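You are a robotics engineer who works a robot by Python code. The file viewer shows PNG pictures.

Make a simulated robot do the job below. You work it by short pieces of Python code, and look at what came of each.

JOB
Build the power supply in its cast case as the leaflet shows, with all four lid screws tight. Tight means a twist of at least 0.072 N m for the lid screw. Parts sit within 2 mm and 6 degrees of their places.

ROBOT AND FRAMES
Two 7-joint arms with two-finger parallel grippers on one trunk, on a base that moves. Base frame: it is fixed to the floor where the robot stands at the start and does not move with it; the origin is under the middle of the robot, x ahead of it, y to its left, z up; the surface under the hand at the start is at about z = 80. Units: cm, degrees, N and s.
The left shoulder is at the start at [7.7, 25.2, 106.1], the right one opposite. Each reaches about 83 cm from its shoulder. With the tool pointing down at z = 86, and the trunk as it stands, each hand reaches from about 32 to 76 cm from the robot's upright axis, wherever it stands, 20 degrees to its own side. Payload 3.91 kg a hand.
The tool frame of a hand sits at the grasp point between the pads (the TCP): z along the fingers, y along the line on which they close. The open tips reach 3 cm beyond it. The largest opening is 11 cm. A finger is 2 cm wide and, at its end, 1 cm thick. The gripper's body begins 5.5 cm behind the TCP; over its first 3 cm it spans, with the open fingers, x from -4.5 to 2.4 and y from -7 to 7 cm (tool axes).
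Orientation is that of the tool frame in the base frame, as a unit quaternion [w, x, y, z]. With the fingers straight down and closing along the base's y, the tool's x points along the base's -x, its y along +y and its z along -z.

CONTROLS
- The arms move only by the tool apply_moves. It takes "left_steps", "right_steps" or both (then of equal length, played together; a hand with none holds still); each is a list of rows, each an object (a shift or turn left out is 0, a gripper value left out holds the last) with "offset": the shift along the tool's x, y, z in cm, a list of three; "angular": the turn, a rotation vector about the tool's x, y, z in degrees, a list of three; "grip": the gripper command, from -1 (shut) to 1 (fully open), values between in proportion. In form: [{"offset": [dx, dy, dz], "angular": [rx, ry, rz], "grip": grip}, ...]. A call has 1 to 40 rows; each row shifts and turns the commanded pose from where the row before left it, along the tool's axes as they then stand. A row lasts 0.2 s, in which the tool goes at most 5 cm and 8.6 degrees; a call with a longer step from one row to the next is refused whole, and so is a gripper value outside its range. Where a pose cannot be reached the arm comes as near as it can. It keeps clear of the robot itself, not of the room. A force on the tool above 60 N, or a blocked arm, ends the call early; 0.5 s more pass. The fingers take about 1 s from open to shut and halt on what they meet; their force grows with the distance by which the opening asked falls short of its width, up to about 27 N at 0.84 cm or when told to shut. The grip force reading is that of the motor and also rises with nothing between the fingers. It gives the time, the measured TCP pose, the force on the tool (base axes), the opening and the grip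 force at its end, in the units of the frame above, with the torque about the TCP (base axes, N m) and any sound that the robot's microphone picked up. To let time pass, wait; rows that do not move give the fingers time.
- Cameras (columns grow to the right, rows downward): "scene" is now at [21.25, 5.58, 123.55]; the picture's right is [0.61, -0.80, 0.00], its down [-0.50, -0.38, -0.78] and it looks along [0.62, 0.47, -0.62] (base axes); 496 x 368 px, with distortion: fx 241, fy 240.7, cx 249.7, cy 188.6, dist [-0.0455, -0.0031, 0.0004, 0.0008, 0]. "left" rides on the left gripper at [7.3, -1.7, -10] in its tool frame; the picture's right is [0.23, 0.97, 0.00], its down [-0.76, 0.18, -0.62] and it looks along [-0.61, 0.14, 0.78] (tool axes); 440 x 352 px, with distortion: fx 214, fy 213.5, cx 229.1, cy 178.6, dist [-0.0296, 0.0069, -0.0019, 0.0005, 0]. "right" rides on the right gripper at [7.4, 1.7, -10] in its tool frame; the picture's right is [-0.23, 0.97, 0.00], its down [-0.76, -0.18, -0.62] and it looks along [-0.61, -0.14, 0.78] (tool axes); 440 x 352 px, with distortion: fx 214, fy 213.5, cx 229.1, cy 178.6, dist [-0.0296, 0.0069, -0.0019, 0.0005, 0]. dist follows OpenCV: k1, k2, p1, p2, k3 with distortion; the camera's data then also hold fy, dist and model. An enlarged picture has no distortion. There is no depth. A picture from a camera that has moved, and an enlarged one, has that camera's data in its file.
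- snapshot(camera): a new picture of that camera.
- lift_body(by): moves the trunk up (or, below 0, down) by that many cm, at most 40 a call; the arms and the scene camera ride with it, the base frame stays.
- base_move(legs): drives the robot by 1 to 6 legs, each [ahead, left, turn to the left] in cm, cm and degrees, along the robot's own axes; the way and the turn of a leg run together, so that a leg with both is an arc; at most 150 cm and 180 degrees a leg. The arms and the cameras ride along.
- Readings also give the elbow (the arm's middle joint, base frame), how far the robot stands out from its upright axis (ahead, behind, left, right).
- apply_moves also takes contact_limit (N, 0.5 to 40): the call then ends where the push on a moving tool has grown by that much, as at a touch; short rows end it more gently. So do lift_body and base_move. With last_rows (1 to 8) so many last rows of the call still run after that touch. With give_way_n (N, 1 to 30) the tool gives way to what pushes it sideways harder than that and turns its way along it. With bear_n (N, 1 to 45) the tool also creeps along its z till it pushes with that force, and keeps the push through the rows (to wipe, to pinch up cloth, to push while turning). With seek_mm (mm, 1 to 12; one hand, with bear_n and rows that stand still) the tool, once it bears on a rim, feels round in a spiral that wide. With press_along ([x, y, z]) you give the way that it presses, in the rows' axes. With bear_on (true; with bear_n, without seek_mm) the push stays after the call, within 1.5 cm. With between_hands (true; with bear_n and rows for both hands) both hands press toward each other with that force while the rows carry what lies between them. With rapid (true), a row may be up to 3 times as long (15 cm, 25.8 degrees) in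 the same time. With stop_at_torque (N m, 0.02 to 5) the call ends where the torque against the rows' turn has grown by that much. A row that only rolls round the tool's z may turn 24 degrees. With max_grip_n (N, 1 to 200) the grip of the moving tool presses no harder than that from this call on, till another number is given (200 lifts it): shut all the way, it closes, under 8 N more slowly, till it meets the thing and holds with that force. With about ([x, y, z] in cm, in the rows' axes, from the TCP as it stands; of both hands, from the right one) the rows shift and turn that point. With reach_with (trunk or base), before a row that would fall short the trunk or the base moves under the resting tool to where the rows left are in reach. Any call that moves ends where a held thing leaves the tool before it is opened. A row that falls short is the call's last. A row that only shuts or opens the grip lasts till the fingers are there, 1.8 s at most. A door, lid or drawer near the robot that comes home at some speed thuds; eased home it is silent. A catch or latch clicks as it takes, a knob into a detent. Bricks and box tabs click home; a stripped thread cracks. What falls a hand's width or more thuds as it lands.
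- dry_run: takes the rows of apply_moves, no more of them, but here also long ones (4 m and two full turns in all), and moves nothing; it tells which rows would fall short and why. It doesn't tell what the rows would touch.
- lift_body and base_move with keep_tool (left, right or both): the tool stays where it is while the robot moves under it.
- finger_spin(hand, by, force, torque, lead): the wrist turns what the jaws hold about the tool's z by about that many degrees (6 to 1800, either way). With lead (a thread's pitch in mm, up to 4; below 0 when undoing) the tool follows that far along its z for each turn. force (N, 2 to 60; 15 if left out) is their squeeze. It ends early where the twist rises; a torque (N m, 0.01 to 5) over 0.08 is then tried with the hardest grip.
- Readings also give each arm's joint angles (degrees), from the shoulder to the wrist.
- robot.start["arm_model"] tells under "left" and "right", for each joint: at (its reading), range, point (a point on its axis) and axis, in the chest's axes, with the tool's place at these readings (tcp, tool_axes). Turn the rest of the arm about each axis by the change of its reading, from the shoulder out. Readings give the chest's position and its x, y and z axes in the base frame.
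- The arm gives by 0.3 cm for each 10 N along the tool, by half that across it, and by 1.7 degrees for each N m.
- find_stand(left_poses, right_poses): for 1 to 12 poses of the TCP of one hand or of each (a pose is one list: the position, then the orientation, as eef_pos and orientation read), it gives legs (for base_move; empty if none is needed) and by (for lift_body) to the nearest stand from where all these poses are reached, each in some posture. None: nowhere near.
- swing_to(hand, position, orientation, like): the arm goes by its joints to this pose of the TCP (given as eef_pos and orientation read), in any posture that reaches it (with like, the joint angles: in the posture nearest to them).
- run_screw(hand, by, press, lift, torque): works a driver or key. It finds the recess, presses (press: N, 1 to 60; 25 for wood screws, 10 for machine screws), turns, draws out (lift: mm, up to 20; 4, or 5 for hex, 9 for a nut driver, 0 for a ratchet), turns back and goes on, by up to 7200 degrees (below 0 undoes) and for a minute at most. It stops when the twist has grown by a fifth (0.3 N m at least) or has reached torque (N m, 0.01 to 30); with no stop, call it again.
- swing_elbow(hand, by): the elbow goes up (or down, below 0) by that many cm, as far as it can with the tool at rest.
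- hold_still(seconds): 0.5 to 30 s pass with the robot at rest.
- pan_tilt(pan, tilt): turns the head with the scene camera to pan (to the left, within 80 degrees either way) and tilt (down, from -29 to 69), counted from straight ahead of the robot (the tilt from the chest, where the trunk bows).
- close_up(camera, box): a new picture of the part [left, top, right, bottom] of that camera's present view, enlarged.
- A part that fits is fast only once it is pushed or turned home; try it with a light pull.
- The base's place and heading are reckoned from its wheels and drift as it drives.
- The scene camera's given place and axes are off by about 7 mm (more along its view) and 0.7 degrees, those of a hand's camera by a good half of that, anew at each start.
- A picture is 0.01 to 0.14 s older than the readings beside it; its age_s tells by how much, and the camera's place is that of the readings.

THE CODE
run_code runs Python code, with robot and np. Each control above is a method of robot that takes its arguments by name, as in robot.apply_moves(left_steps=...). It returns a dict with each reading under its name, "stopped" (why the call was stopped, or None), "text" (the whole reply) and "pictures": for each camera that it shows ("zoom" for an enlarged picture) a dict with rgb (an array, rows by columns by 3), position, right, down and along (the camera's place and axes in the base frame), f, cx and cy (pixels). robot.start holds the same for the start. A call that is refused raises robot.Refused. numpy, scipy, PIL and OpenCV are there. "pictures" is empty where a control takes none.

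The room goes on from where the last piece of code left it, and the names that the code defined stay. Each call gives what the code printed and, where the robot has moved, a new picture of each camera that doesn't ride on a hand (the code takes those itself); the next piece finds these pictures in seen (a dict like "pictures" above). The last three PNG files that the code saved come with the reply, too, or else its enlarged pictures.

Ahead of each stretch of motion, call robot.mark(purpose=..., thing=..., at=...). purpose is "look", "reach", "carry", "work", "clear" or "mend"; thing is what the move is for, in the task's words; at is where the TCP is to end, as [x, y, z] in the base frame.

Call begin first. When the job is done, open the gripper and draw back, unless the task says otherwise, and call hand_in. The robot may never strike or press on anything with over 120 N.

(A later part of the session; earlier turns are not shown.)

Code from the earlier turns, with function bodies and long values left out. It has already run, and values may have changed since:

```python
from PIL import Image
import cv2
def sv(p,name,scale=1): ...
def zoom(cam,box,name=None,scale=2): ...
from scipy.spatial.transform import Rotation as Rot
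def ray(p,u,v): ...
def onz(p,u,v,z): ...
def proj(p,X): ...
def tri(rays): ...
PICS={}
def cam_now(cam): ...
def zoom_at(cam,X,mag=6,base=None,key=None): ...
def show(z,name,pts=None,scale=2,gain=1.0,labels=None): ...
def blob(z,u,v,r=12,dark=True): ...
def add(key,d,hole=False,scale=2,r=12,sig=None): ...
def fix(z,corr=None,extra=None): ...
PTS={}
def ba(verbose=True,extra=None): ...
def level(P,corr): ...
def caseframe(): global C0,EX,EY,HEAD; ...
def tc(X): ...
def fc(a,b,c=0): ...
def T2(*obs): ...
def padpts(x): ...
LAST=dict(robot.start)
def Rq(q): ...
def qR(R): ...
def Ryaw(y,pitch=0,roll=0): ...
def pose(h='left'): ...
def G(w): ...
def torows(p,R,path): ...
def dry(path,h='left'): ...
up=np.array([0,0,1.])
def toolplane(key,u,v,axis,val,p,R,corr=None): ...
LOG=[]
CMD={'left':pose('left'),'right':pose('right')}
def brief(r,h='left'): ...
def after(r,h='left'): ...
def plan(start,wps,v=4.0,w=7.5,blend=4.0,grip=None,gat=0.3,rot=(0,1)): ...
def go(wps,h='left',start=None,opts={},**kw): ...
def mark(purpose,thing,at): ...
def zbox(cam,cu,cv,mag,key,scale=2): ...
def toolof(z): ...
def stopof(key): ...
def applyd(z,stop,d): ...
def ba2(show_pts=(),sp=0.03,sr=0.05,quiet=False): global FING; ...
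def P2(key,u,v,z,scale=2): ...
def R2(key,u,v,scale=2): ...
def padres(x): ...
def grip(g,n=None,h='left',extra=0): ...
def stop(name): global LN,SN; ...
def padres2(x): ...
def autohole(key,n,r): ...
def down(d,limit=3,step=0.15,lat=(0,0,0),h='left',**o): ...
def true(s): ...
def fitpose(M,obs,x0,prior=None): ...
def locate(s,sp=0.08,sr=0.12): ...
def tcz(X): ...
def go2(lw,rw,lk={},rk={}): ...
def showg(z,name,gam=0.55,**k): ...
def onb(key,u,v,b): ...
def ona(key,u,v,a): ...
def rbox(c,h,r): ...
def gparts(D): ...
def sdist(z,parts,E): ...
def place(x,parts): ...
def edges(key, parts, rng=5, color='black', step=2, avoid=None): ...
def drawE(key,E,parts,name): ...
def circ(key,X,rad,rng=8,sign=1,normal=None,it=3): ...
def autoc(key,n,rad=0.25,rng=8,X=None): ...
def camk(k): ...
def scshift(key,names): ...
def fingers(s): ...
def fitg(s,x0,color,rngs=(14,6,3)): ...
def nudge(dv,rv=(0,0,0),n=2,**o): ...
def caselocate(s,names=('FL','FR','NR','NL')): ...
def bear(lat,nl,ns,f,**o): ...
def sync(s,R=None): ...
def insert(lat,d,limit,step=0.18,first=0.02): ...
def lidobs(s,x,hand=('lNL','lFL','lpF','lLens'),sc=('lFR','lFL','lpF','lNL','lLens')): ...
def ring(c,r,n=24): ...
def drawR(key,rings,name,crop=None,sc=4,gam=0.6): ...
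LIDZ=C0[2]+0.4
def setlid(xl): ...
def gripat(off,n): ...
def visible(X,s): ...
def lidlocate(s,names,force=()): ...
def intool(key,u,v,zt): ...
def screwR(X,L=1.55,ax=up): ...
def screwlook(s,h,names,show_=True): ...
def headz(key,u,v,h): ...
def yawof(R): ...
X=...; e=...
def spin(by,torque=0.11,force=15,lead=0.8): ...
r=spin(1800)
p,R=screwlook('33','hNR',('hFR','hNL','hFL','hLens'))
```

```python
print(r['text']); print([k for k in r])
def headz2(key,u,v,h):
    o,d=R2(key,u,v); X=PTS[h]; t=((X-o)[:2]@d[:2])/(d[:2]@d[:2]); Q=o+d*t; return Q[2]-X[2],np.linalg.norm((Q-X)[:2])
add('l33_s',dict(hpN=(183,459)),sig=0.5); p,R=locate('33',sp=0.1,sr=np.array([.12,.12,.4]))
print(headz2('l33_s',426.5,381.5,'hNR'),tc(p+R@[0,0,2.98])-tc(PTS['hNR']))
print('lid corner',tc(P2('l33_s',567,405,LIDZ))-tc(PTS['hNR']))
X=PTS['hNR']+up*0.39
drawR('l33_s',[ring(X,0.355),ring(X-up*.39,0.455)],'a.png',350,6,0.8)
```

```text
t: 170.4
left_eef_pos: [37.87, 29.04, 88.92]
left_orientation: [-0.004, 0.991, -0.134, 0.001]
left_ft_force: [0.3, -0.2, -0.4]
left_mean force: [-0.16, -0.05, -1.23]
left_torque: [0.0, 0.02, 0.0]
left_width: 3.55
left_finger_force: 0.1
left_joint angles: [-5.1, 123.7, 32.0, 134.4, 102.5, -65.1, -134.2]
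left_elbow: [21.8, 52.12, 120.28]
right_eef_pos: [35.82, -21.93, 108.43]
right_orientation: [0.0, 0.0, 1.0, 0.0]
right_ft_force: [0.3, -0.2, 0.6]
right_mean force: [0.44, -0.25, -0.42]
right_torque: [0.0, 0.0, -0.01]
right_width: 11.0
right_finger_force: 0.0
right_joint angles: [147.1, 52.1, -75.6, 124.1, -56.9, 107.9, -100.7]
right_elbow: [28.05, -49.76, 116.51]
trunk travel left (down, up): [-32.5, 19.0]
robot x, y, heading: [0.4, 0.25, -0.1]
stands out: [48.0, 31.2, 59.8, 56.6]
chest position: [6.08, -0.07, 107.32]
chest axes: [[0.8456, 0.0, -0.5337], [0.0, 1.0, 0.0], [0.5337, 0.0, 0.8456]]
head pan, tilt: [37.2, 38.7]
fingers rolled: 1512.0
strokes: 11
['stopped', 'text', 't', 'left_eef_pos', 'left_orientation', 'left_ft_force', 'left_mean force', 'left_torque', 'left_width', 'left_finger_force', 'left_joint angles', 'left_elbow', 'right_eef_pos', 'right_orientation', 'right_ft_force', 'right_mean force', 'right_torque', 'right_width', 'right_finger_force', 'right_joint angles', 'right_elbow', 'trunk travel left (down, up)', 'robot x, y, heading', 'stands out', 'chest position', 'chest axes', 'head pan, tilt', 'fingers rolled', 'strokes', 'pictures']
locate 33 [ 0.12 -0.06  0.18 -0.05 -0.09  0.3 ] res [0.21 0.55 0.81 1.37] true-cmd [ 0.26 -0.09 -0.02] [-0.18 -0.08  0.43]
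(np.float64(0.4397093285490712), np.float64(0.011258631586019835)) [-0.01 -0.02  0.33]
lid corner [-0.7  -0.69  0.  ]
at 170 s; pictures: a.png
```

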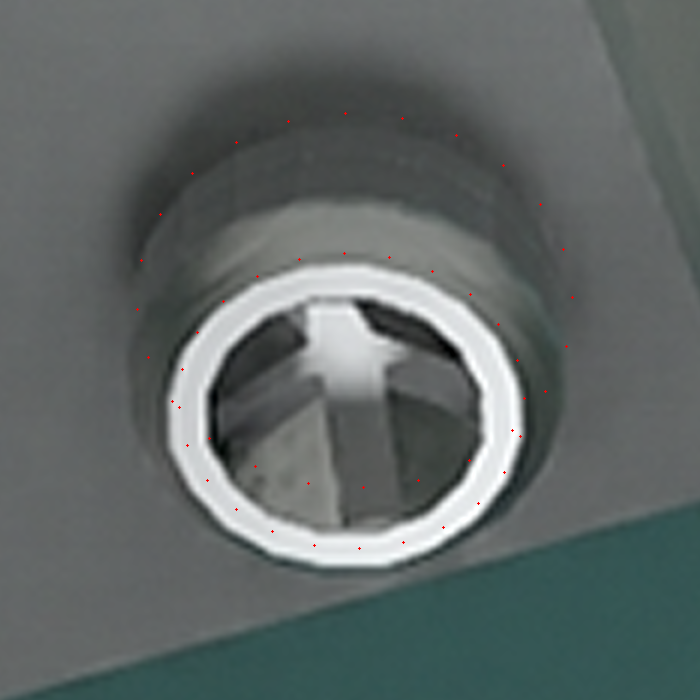

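```python
def rollrows(deg,dz=0,lat=(0,0,0),rate=23.5,ease=True,grip=None):
    # roll about the tool's own z; +deg tightens. lat/dz are spread over the rows
    n=int(np.ceil(abs(deg)/rate)); w=np.ones(n)
    if ease: w=np.r_[0.4,np.ones(n),0.4] if abs(deg)/(n-1+0.8)>rate else np.r_[0.4,np.ones(n-1),0.4]
    w=w/w.sum(); p,R=CMD['left']; rows=[]
    for f in w:
        off=R.T@(np.array(lat,float)*f)+[0,0,dz*f]; row=dict(offset=[float(v) for v in off],angular=[0,0,float(deg*f)])
        if grip is not None: row['grip']=grip
        rows.append(row); p=p+R@off; R=R@Rot.from_euler('z',deg*f,degrees=True).as_matrix()
    return rows,(p,R)
CMD['left']=(true('33')[0],Ryaw(yawof(true('33')[1])))
rows,end=rollrows(-180,grip=G(1.5))
rows.append(dict(offset=[0,0,0.2]))
r=robot.apply_moves(left_steps=rows); after(r); CMD['left']=(end[0]-up*0.2,end[1])
p,R=screwlook('34','hNR',('hFR','hNL','hFL','hLens','hpN'))
print('tips',tc(p+R@[0,0,2.98])-tc(PTS['hNR']))
```

```text
t 172.8 stopped: None | p [38.06, 28.94, 88.57] F [-0.5, 0.4, 1.9] T [-0.03, 0.01, 0.03] w 1.54 gf 0.1 | q [2.1, 133.4, 20.1, 134.5, 107.6, -53.2, 42.7]
   left joints allow a turn about the tool's z of : [220.0, -130.0]
stop 34 [37.87 28.98 88.54] cam-cmd [-0.26  0.03 -0.16] [ 0.03 -0.07 -0.02] read-cam [ 0.19 -0.04  0.03] [ 0.07 -0.06 -0.18]
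l34_hNL hNL uv 247.7 173.8 r 0.282 e 0.001 ok
l34_hFL hFL uv 211.7 171.0 r 0.282 e 0.003 ok
l34_hLens hLens uv 215.3 170.6 r 0.419 e 0.001 ok
locate 34 [ 0.06  0.04  0.05  0.05 -0.09  0.28] res [0.27 0.34 0.1 ] true-cmd [-0.2   0.07 -0.11] [ 0.07 -0.16  0.26]
axis point(2.65) - hole [-0.19  0.1   0.35]
tips [-0.19  0.1   0.02]
at 173 s; pictures: scene, a.png, b.png
```

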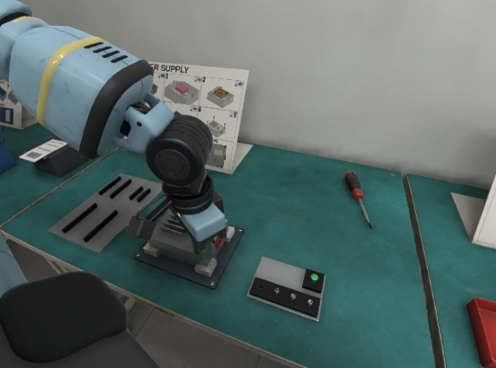

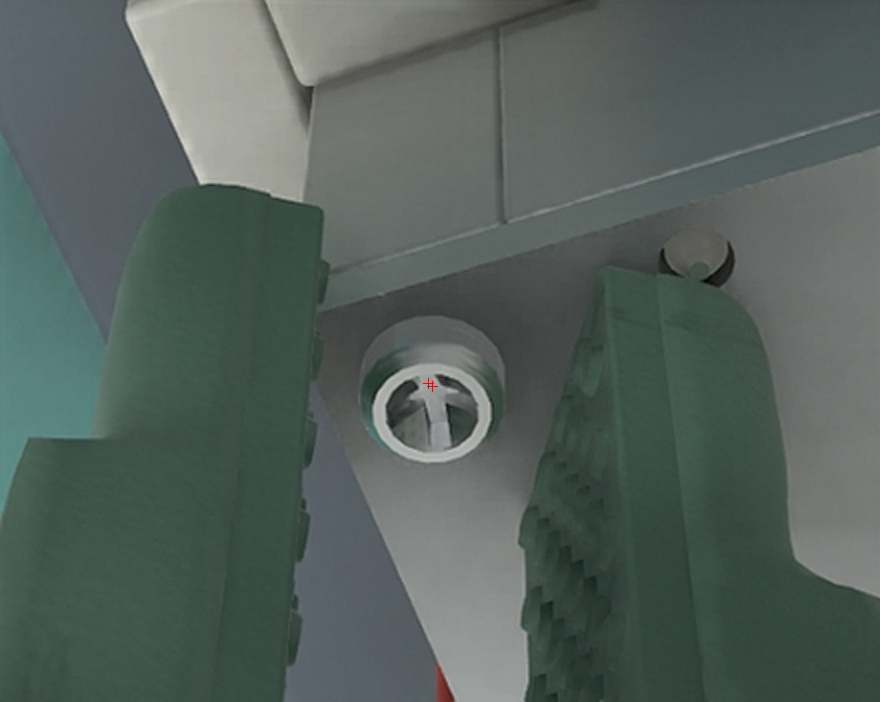

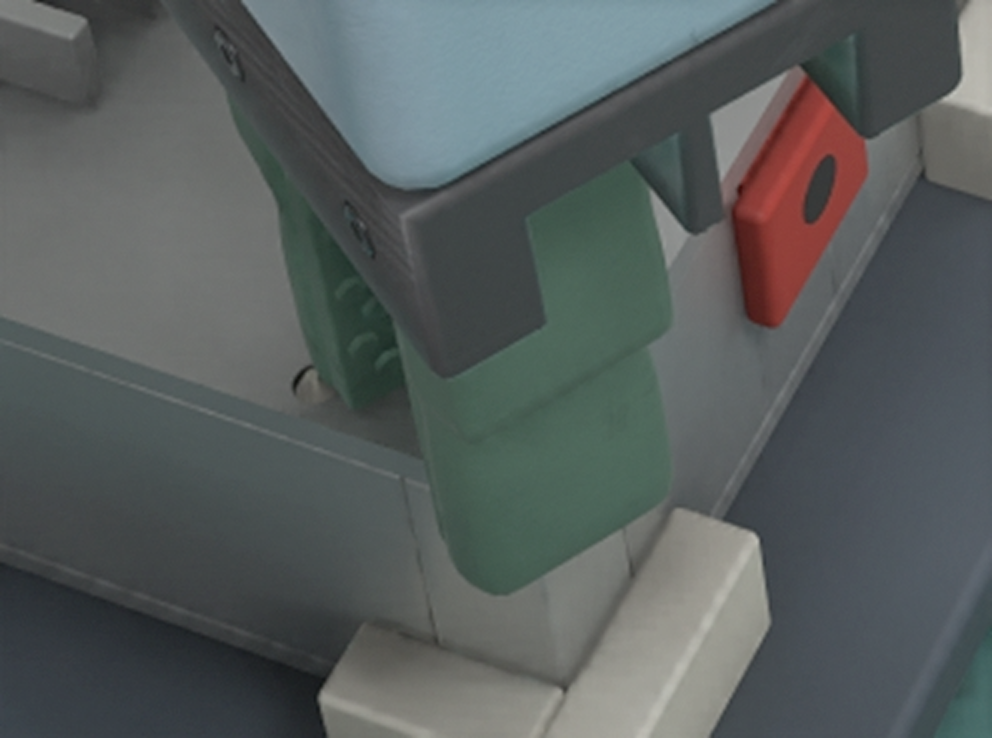

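```python
print(headz2('l34_s',432,412,'hNR'))
CMD['left']=(true('34')[0],Ryaw(yawof(true('34')[1])))
gripat([-0.11,0,-0.12],200)
y0=yawof(pose()[1])
rows,end=rollrows(200,dz=0.03,rate=10)
r=robot.apply_moves(left_steps=rows,stop_at_torque=0.12); after(r); print('turned',(y0-yawof(pose()[1]))%360)
CMD['left']=(end[0],Ryaw(yawof(pose()[1])))
p,R=screwlook('35','hNR',('hFR','hNL','hFL','hLens','hpN'))
print('tips',tc(p+R@[-0.1,0,2.98])-tc(PTS['hNR']))
```

```text
(np.float64(0.3226875870709449), np.float64(0.026233677164150544))
t 173.4 stopped: None | p [37.99, 28.93, 88.79] F [0.1, 1.1, -0.4] T [-0.01, 0.03, -0.02] w 0.73 gf 26.9 | q [2.1, 133.5, 20.2, 134.2, 107.9, -53.4, 42.4]
   left joints allow a turn about the tool's z of : [220.0, -130.0]
t 181.1 stopped: None | p [38.03, 28.93, 88.8] F [-2.9, 0.1, -0.6] T [0.0, 0.07, 0.07] w 0.76 gf 27.3 | q [-8.4, 121.7, 35.6, 134.0, 101.3, -67.4, -153.5]
   left joints allow a turn about the tool's z of : [20.0, -330.0]
turned 199.84778097304832
stop 35 [38.04 28.92 88.74] cam-cmd [-0.   -0.07  0.06] [ 0.19 -0.05  0.17] read-cam [-0.01  0.01  0.06] [ 0.14 -0.05 -0.17]
l35_hFR hFR uv 232.1 188.9 r 0.285 e 0.000 ok
l35_hFL hFL uv 192.0 181.4 r 0.285 e 0.003 ok
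l35_hLens hLens uv 226.0 183.2 r 0.424 e 0.000 ok
locate 35 [ 0.14  0.02 -0.03 -0.16 -0.06  0.2 ] res [0.58 0.51 0.72] true-cmd [ 0.14 -0.05  0.03] [ 0.02 -0.1   0.37]
axis point(2.65) - hole [ 0.03 -0.05  0.47]
tips [-0.04  0.03  0.14]
at 181 s; pictures: scene, a.png, b.png
```

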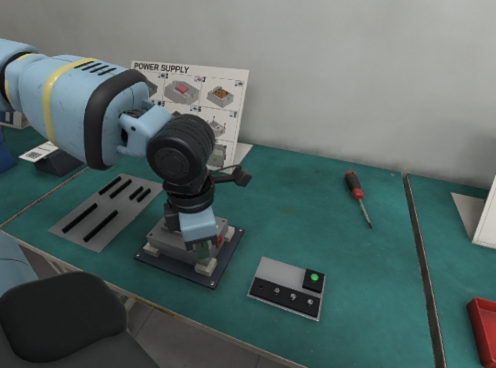

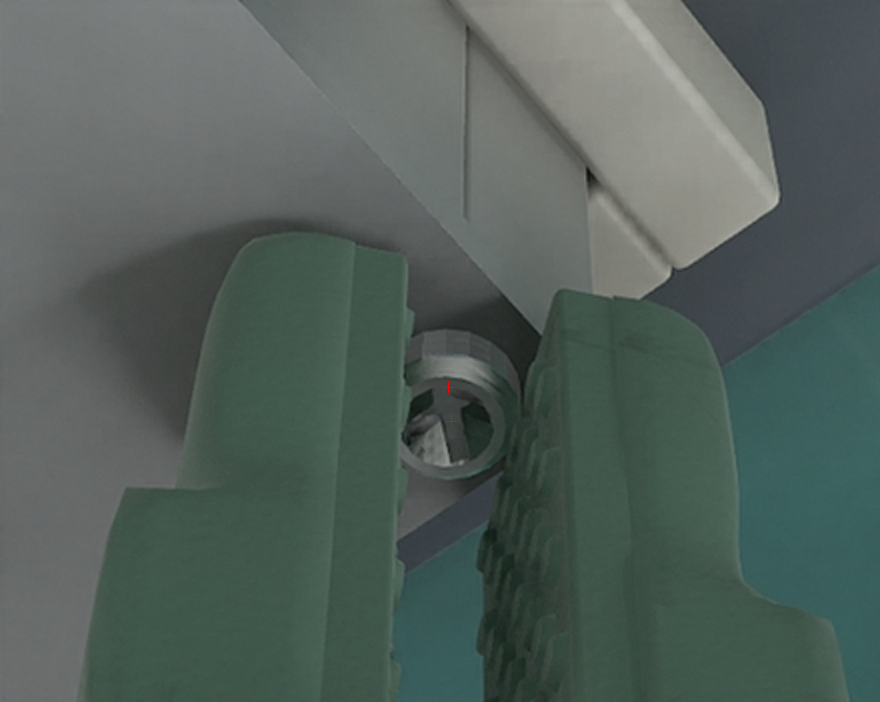

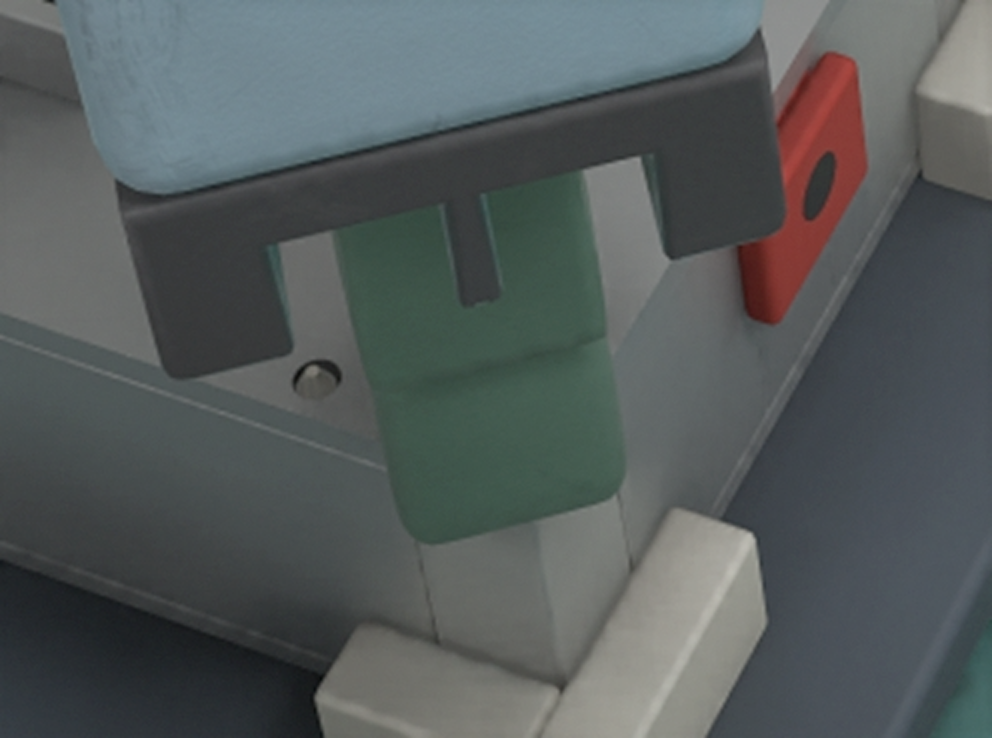

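```python
s=robot.snapshot(camera='left'); print([k for k in s], s['text'][:300])
def twist(n=3):
    T=[]
    for i in range(n):
        r=robot.hold_still(seconds=0.5); T.append(r['left_torque']); F=r['left_mean force']
    LAST.update({k:v for k,v in r.items() if k!='pictures'}); print('torque',np.array(T)[:,2],'mean %.3f'%np.mean(T,0)[2],np.mean(T,0),'F',F,[k for k in r if 'torque' in k]); return np.mean(T,0)[2]
twist(3)
def unwrap(key,X,name=None):
    z=camk(key); g=np.linspace(-0.6,0.6,300); A,B=np.meshgrid(-g,-g,indexing='ij'); P=X+A.reshape(-1,1)*EX+B.reshape(-1,1)*EY; uv=proj(z,P).astype(np.float32)
    im=cv2.remap(z['rgb'],uv[:,0].reshape(300,300),uv[:,1].reshape(300,300),cv2.INTER_CUBIC); return (255*(im/255.)**0.6).astype(np.uint8)
ims=[unwrap(k,P2(k,u,v,LIDZ+h)) for k,u,v,h in[('l33_s',426.5,381.5,.42),('l34_s',432,412,.4),('l35_s',447,428,.39)]]
Image.fromarray(np.concatenate(ims,1)).save('a.png'); print(headz2('l35_s',447,428,'hNR'))
```

```text
['stopped', 'text', 'taken', 'pictures'] taken
torque [0.   0.03 0.01] mean 0.013 [-0.01  0.02  0.01] F [-0.61, -0.24, 0.01] ['left_torque', 'right_torque']
(np.float64(0.4703991237681322), np.float64(0.0003903755623915969))
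at 183 s; pictures: scene, a.png
```

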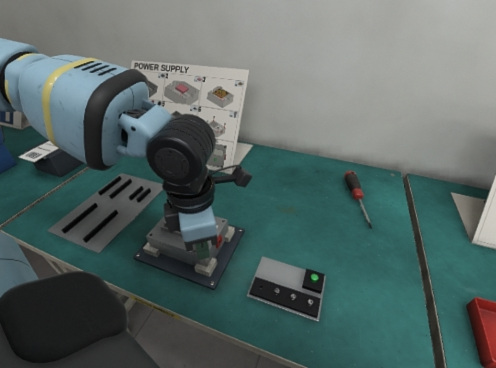

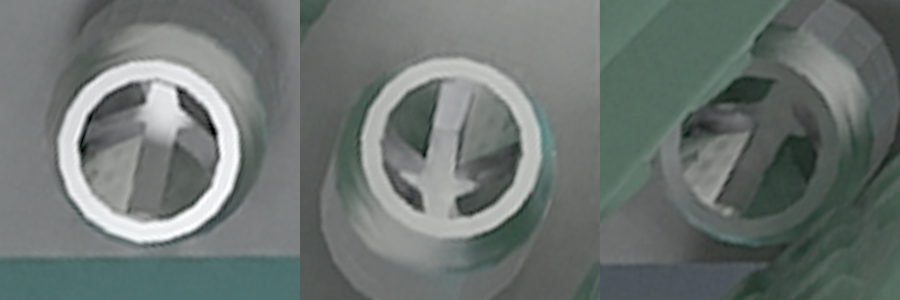

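```python
y0=yawof(pose()[1])
rows,end=rollrows(15,rate=3,ease=False)
r=robot.apply_moves(left_steps=rows,stop_at_torque=0.10); after(r); print('turned',(y0-yawof(pose()[1]))%360)
CMD['left']=(end[0],Ryaw(yawof(pose()[1])))
p,R=screwlook('36','hNR',('hFR','hNL','hFL','hLens','hpN'))
X=P2('l35_s',447,428,LIDZ+.39)
Image.fromarray(np.concatenate([unwrap('l35_s',X),unwrap('l36_s',X)],1)).save('c.png')
```

```text
t 184.3 stopped: None | p [38.04, 28.88, 88.8] F [-0.2, 1.4, 0.7] T [0.03, 0.02, 0.02] w 0.72 gf 27.4 | q [-8.9, 121.2, 36.4, 134.1, 101.0, -67.9, -168.3]
   left joints allow a turn about the tool's z of : [0.0, -350.0]
turned 15.032224302497951
stop 36 [38.11 28.94 88.64] cam-cmd [ 0.07 -0.06 -0.05] [ 0.09 -0.09  0.07] read-cam [-0.07 -0.06  0.16] [ 0.06  0.15 -0.07]
l36_hFR hFR uv 230.5 180.7 r 0.283 e 0.000 ok
l36_hFL hFL uv 223.7 173.1 r 0.282 e 0.003 ok
l36_hLens hLens uv 223.5 176.0 r 0.420 e 0.001 ok
locate 36 [ 0.09 -0.04  0.08 -0.15 -0.01  0.35] res [0.4  0.4  0.49] true-cmd [ 0.16 -0.1   0.03] [-0.06 -0.1   0.42]
axis point(2.65) - hole [ 0.03 -0.11  0.47]
at 184 s; pictures: scene, a.png, b.png, c.png
```

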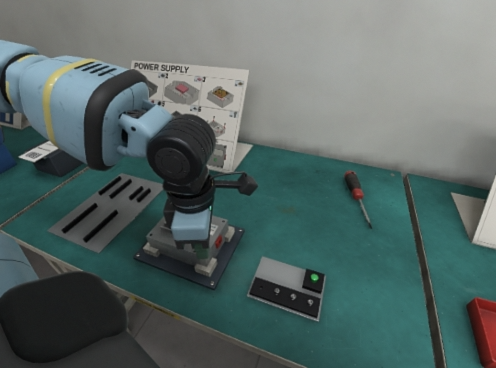

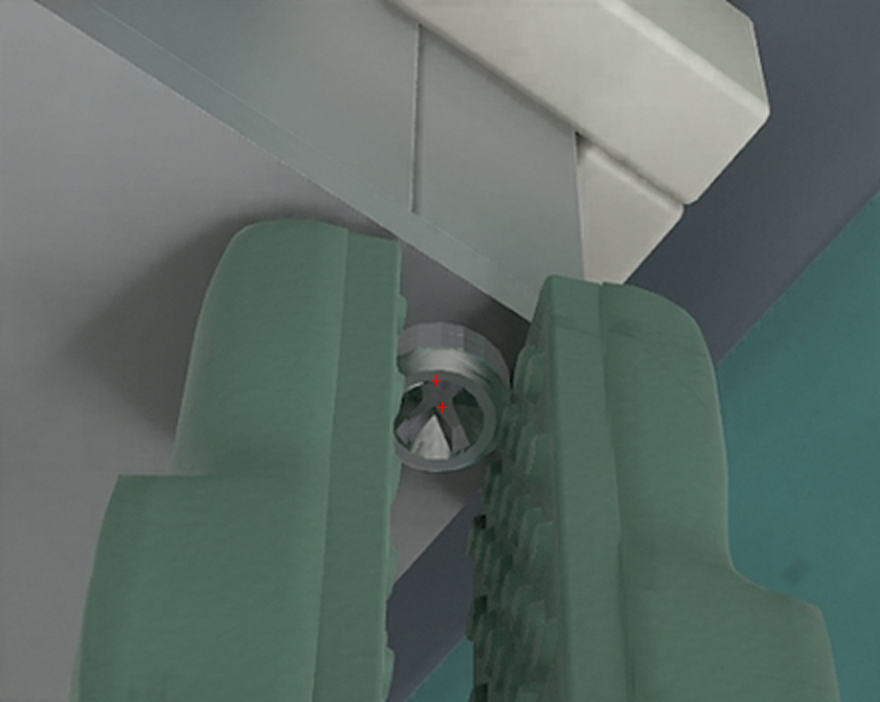

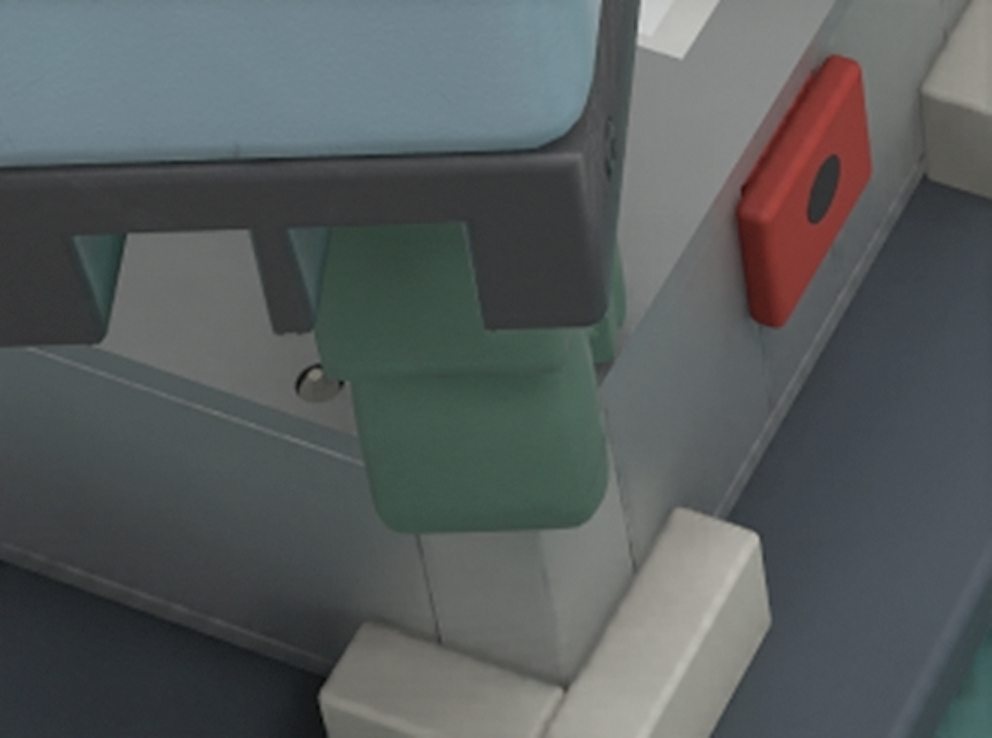

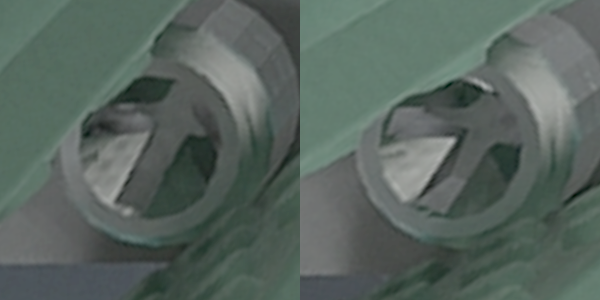

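```python
def unwrap(key,X,N=420,half=0.48):
    z=camk(key); g=np.linspace(-half,half,N); A,B=np.meshgrid(-g,-g,indexing='ij'); P=X+A.reshape(-1,1)*EX+B.reshape(-1,1)*EY; uv=proj(z,P).astype(np.float32)
    im=cv2.remap(z['rgb'],uv[:,0].reshape(N,N),uv[:,1].reshape(N,N),cv2.INTER_CUBIC).astype(float); c=im[N//4:-N//4,N//4:-N//4]; lo,hi=np.percentile(c,[1,97]); im=(255*np.clip((im-lo)/(hi-lo),0,1)**0.7).astype(np.uint8)
    for a in range(0,360,10):
        d=np.array([np.sin(np.radians(a)),-np.cos(np.radians(a))]); cv2.line(im,tuple((N/2+d*N*0.32).astype(int).tolist()),tuple((N/2+d*N*(0.4 if a%90==0 else 0.37 if a%30==0 else 0.345)).astype(int).tolist()),(255,0,0),1)
    return im
ims=[unwrap(k,P2(k,u,v,LIDZ+.39)) for k,u,v in[('l33_s',426.5,381.5),('l34_s',432,412),('l35_s',447,428),('l36_s',437,421)]]
Image.fromarray(np.concatenate([np.concatenate(ims[:2],1),np.concatenate(ims[2:],1)],0)).save('a.png')
```

```text
at 184 s; pictures: a.png
```

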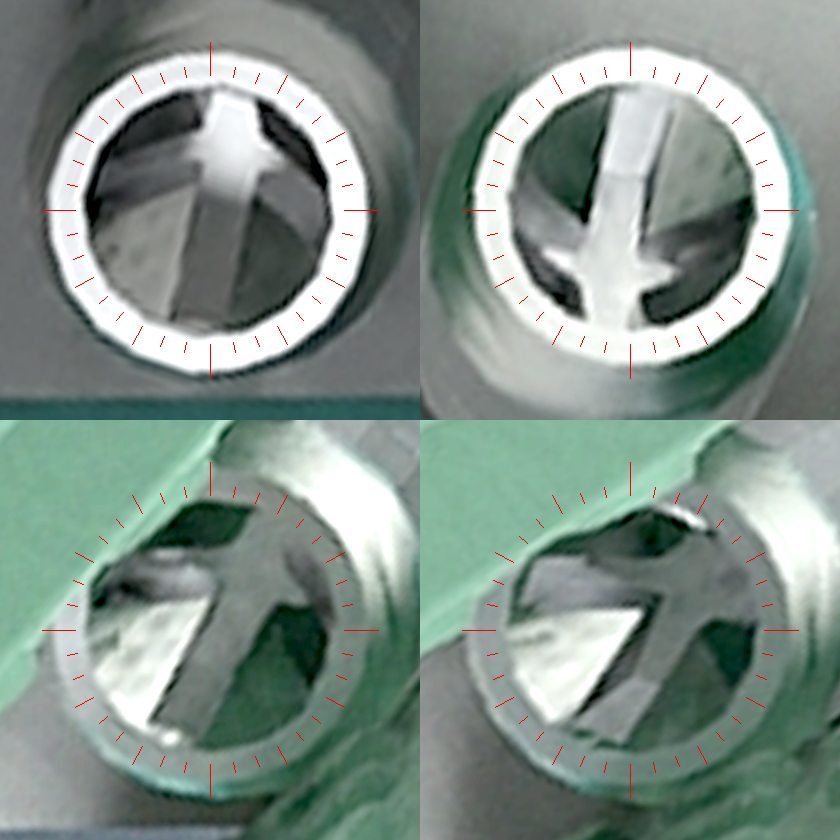

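```python
CMD['left']=(true('36')[0],Ryaw(yawof(true('36')[1])))
rows,end=rollrows(-70)
r=robot.apply_moves(left_steps=[dict(grip=G(1.3))]+rows); after(r); CMD['left']=end
p,R=screwlook('37','hNR',('hFR','hNL','hFL','hLens'))
print('tips',tc(p+R@[-0.1,0,2.98])-tc(PTS['hNR']))
```

```text
t 186.2 stopped: None | p [38.02, 28.94, 88.66] F [0.8, 0.5, 0.8] T [0.02, -0.01, 0.0] w 1.35 gf 0.1 | q [-6.5, 123.3, 33.1, 134.0, 102.2, -65.4, -99.1]
   left joints allow a turn about the tool's z of : [70.0, -280.0]
stop 37 [38.09 28.82 88.74] cam-cmd [-0.11 -0.08  0.02] [ 0.08  0.06 -0.51] read-cam [-0.07  0.12 -0.08] [ 0.05 -0.16 -0.27]
l37_hFR hFR uv 223.4 73.1 r 0.285 e 0.000 ok
l37_hNL hNL uv 228.1 186.3 r 0.285 e 0.000 ok
l37_hLens hLens uv 226.7 188.9 r 0.422 e 0.000 ok
locate 37 [ 0.13  0.13  0.01 -0.13 -0.11  0.29] res [0.39 0.48 0.97] true-cmd [0.02 0.05 0.03] [-0.05 -0.05 -0.22]
axis point(2.65) - hole [ 0.06 -0.07  0.5 ]
tips [-0.04 -0.07  0.17]
at 186 s; pictures: scene, a.png, b.png
```

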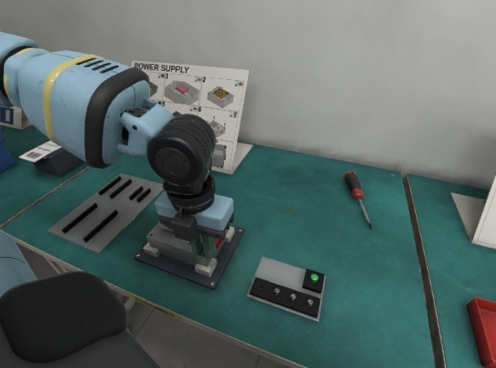

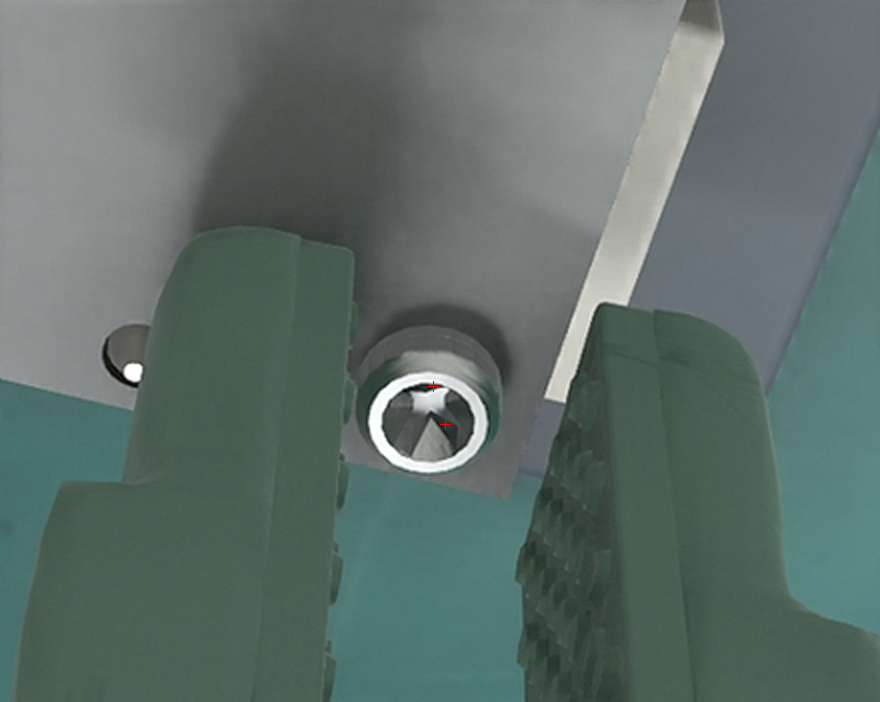

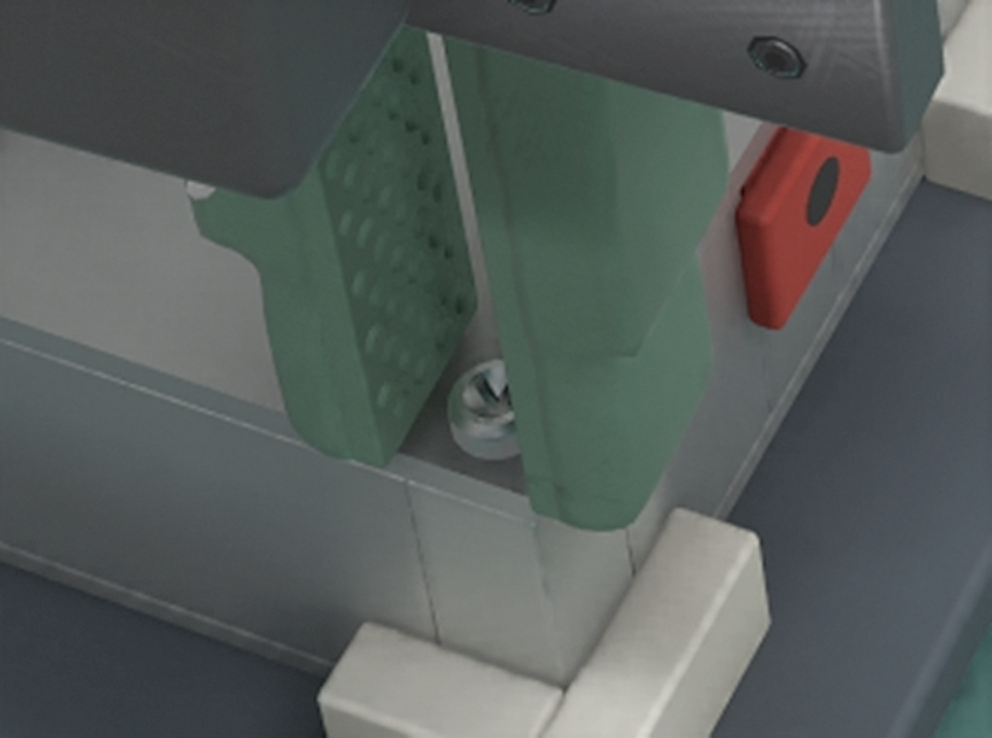

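```python
CMD['left']=(true('37')[0],Ryaw(yawof(true('37')[1])))
gripat([0.0,-0.09,0.13],200)
p,R=screwlook('38','hNR',('hFR','hNL','hFL','hLens'),False); print('tips',tc(p+R@[-0.1,0,2.98])-tc(PTS['hNR']))
r=spin(60,torque=0.09,force=30)
p,R=screwlook('39','hNR',('hFR','hNL','hFL','hLens'))
print('tips',tc(p+R@[-0.1,0,2.98])-tc(PTS['hNR']))
X=P2('l37_s',428,423,LIDZ+.39)
Image.fromarray(np.concatenate([unwrap('l37_s',X),unwrap('l39_s',X)],1)).save('c.png')
```

```text
t 186.9 stopped: None | p [38.16, 28.99, 88.71] F [-0.3, -1.7, 0.5] T [-0.05, 0.0, 0.05] w 0.76 gf 27.1 | q [-6.5, 123.1, 32.9, 134.0, 102.0, -65.4, -99.4]
   left joints allow a turn about the tool's z of : [70.0, -280.0]
stop 38 [38.16 29.03 88.68] cam-cmd [-0.03 -0.    0.06] [ 0.05 -0.   -0.44] read-cam [ 0.   -0.04  0.03] [ 0.09 -0.09 -0.14]
l38_hFR hFR uv 220.4 85.7 r 0.285 e 0.000 ok
l38_hNL hNL uv 218.5 178.2 r 0.284 e 0.000 ok
l38_hLens hLens uv 220.9 182.9 r 0.423 e 0.000 ok
locate 38 [ 0.11  0.03 -0.02 -0.08 -0.07  0.49] res [0.27 0.33 0.59] true-cmd [0.08 0.02 0.04] [-0.04 -0.07  0.05]
axis point(2.65) - hole [0.14 0.02 0.41]
tips [0.04 0.02 0.08]
t 196.7 stopped: None | p [38.02, 28.95, 88.78] F [0.1, -0.1, -0.4] T [0.04, 0.0, 0.01] w 3.43 gf 0.1 | q [-5.0, 123.7, 31.4, 134.5, 101.9, -64.3, -97.7]
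   left_mean force : [0.05, 0.1, -0.43]
   right_mean force : [0.3, -0.23, 0.01]
   fingers rolled : 60.0
   strokes : 2
fingers rolled: 60.0
strokes: 2
yaw -175.74419704220168
stop 39 [38.23 29.13 88.75] cam-cmd [ 0.21  0.18 -0.03] [ 0.04 -0.11  0.03] read-cam [-0.21 -0.18  0.03] [-0.04  0.11 -0.03]
l39_hFR hFR uv 217.0 92.4 r 0.285 e 0.000 ok
l39_hNL hNL uv 211.7 168.4 r 0.284 e 0.000 ok
l39_hLens hLens uv 217.3 172.0 r 0.423 e 0.000 ok
locate 39 [ 0.   -0.07  0.01 -0.15 -0.1   0.39] res [0.37 0.49 0.94] true-cmd [ 0.21  0.11 -0.02] [-0.11 -0.21  0.42]
axis point(2.65) - hole [0.13 0.04 0.51]
tips [0.04 0.03 0.18]
at 197 s; pictures: scene, a.png, b.png, c.png
```

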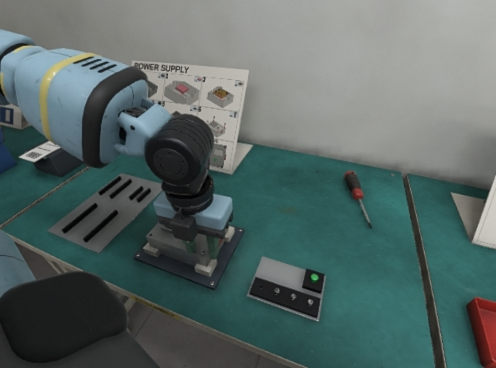

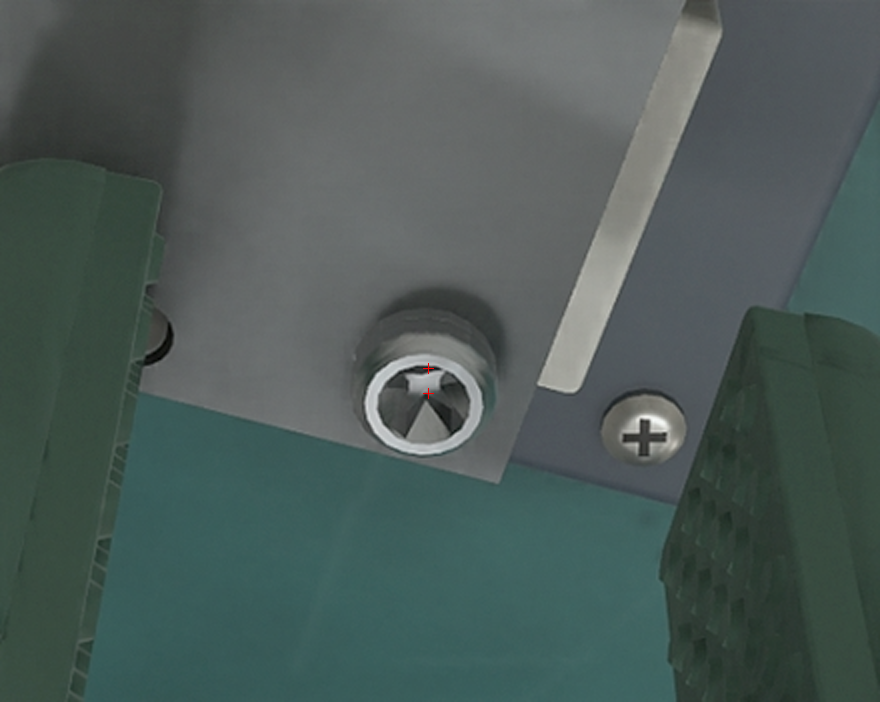

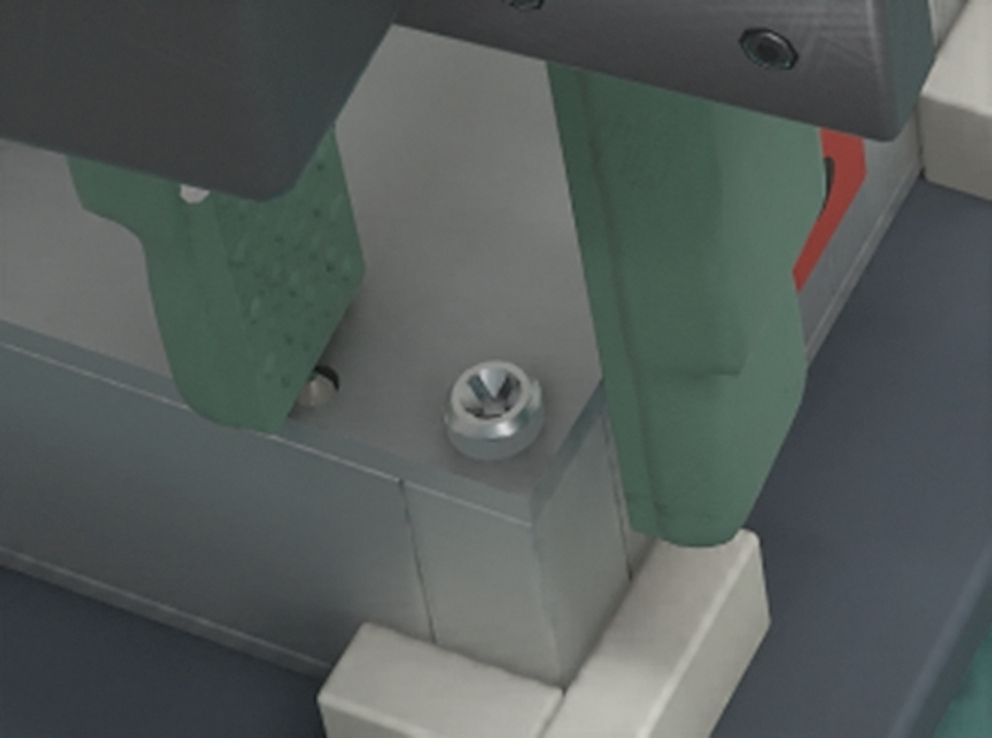

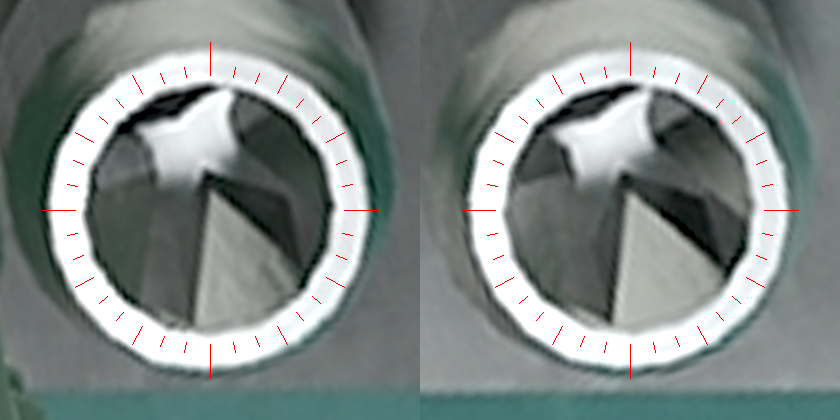

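```python
CMD['left']=(true('39')[0],Ryaw(yawof(true('39')[1])))
p,R=CMD['left']; off=np.array([-0.03,0.02,0.14])
r=robot.apply_moves(left_steps=[dict(grip=G(1.3)),dict(offset=off.tolist()),dict(grip=-1)],max_grip_n=200); after(r); CMD['left']=(p+R@off,R)
y0=yawof(pose()[1])
rows,end=rollrows(60,rate=20,ease=False)
r=robot.apply_moves(left_steps=rows,stop_at_torque=0.09); after(r); print('turned',(y0-yawof(pose()[1]))%360)
CMD['left']=(end[0],Ryaw(yawof(pose()[1])))
p,R=screwlook('40','hNR',('hFR','hNL','hFL','hLens'))
print('tips',tc(p+R@[-0.1,0,2.98])-tc(PTS['hNR']))
Image.fromarray(np.concatenate([unwrap('l36_s',P2('l36_s',437,421,LIDZ+.39)),unwrap('l40_s',X)],1)).save('c.png')
```

```text
t 197.9 stopped: None | p [37.97, 29.04, 88.67] F [0.2, -0.3, 0.2] T [-0.02, -0.01, 0.01] w 0.75 gf 27.1 | q [-5.1, 123.8, 31.3, 134.5, 101.7, -64.1, -97.6]
   left joints allow a turn about the tool's z of : [70.0, -280.0]
t 199.3 stopped: None | p [37.93, 28.99, 88.69] F [-1.2, -3.4, 0.0] T [-0.1, 0.02, 0.07] w 0.78 gf 26.8 | q [-7.6, 121.7, 34.7, 134.6, 100.6, -66.7, -157.1]
   left joints allow a turn about the tool's z of : [10.0, -340.0]
turned 60.1336103931618
stop 40 [37.97 28.86 88.77] cam-cmd [-0.24 -0.17  0.15] [ 0.22 -0.64  0.15] read-cam [-0.04  0.13 -0.08] [ 0.06  0.05 -0.14]
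l40_hFR hFR uv 242.7 183.3 r 0.287 e 0.000 ok
l40_hFL hFL uv 220.8 171.5 r 0.284 e 0.003 ok
l40_hLens hLens uv 228.8 182.5 r 0.424 e 0.001 ok
locate 40 [ 0.21  0.04 -0.06 -0.03 -0.02  1.11] res [0.14 0.21 0.11] true-cmd [-0.03 -0.13  0.09] [ 0.2  -0.65  1.26]
axis point(2.65) - hole [ 0.04 -0.09  0.46]
tips [-0.01 -0.01  0.13]
at 199 s; pictures: scene, a.png, b.png, c.png
```

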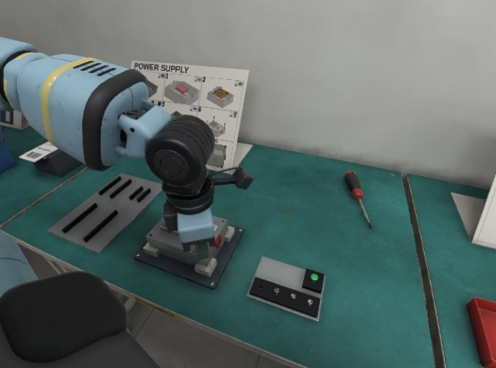

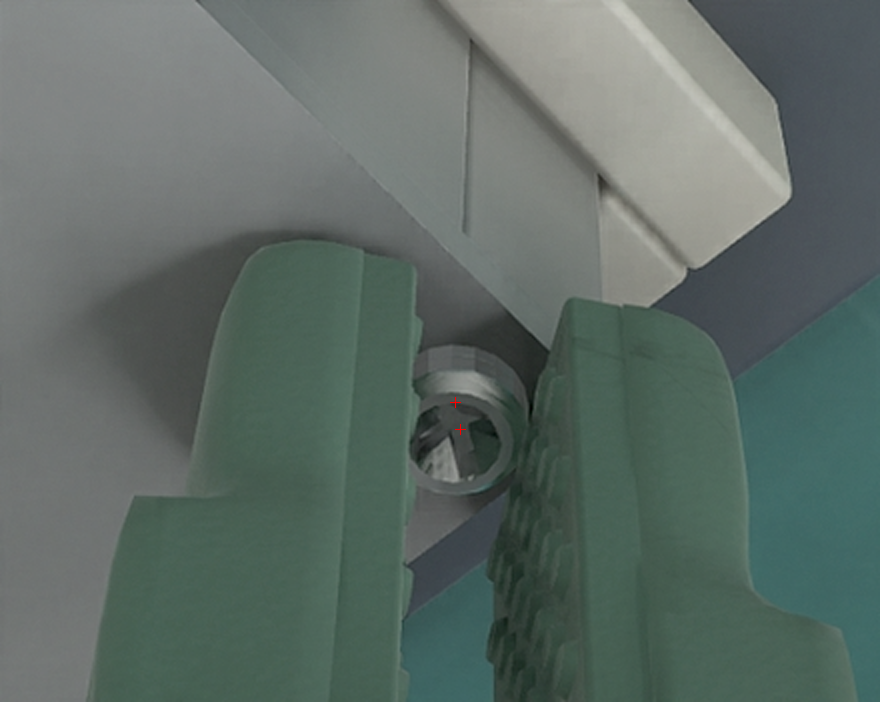

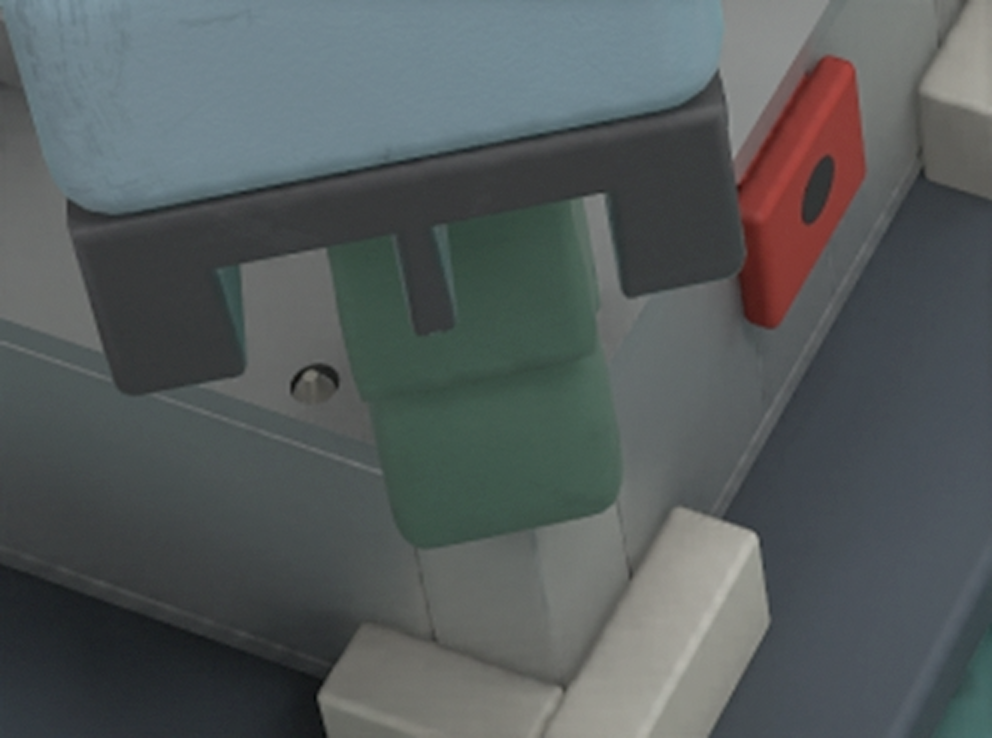

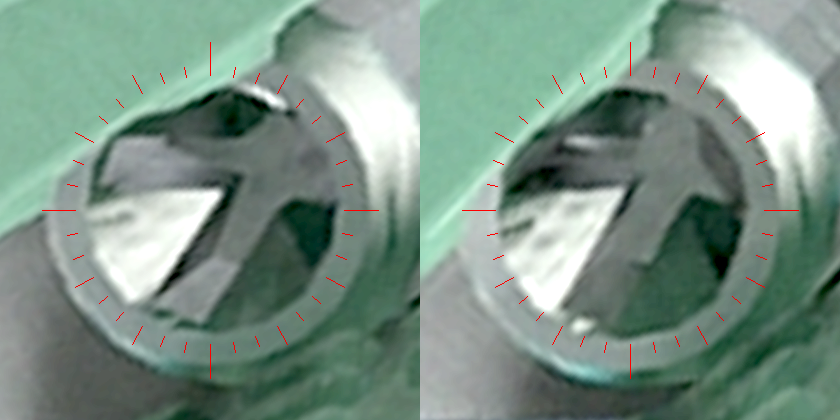

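```python
CMD['left']=(true('40')[0],Ryaw(yawof(pose()[1])))
rows,end=rollrows(-110)
r=robot.apply_moves(left_steps=[dict(grip=G(1.3))]+rows+[dict(grip=-1)]); after(r); CMD['left']=end
y0=yawof(pose()[1])
rows,end=rollrows(48,rate=8,ease=False)
r=robot.apply_moves(left_steps=rows,stop_at_torque=0.078); after(r); print('turned',(y0-yawof(pose()[1]))%360)
CMD['left']=(end[0],Ryaw(yawof(pose()[1])))
p,R=screwlook('41','hNR',('hFR','hNL','hFL','hLens'))
print('tips',tc(p+R@[-0.1,0,2.98])-tc(PTS['hNR']))
z=zoom_at('scene',[72,7,80.5],8,fix(SN)); show(z,'c.png',gain=1.4)
```

```text
t 201.8 stopped: None | p [38.01, 29.03, 88.7] F [0.6, -1.3, -0.2] T [-0.03, -0.01, 0.02] w 0.77 gf 27.1 | q [-2.6, 126.4, 27.6, 134.6, 102.8, -61.0, -48.2]
   left joints allow a turn about the tool's z of : [120.0, -230.0]
t 202.7 stopped: stopped in row 3 (left hand): the torque grew by the amount asked; the commanded pose is now the measured one | p [38.03, 29.04, 88.7] F [-0.4, 0.5, 0.5] T [-0.01, 0.0, -0.07] w 0.79 gf 27.0 | q [-3.0, 125.9, 28.2, 134.6, 102.6, -61.5, -56.3]
   left joints allow a turn about the tool's z of : [110.0, -240.0]
   stopped in row 3 (left hand) : the torque grew by the amount asked; the commanded pose is now the measured one
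turned 8.264174616391855
stop 41 [37.98 29.1  88.64] cam-cmd [-0.2   0.2  -0.07] [ 0.27 -0.65  0.16] read-cam [ 0.05 -0.06  0.06] [ 0.09  0.06 -0.16]
l41_hFR hFR uv 201.5 186.2 r 0.285 e 0.000 ok
l41_hLens hLens uv 206.2 184.8 r 0.423 e 0.000 ok
locate 41 [ 0.2   0.06 -0.01  0.   -0.01  0.06] res [0.07 0.05] true-cmd [-0.    0.26 -0.07] [ 0.27 -0.66  0.22]
axis point(2.65) - hole [0.11 0.16 0.39]
tips [0.05 0.08 0.05]
at 203 s; pictures: scene, a.png, b.png, c.png
```

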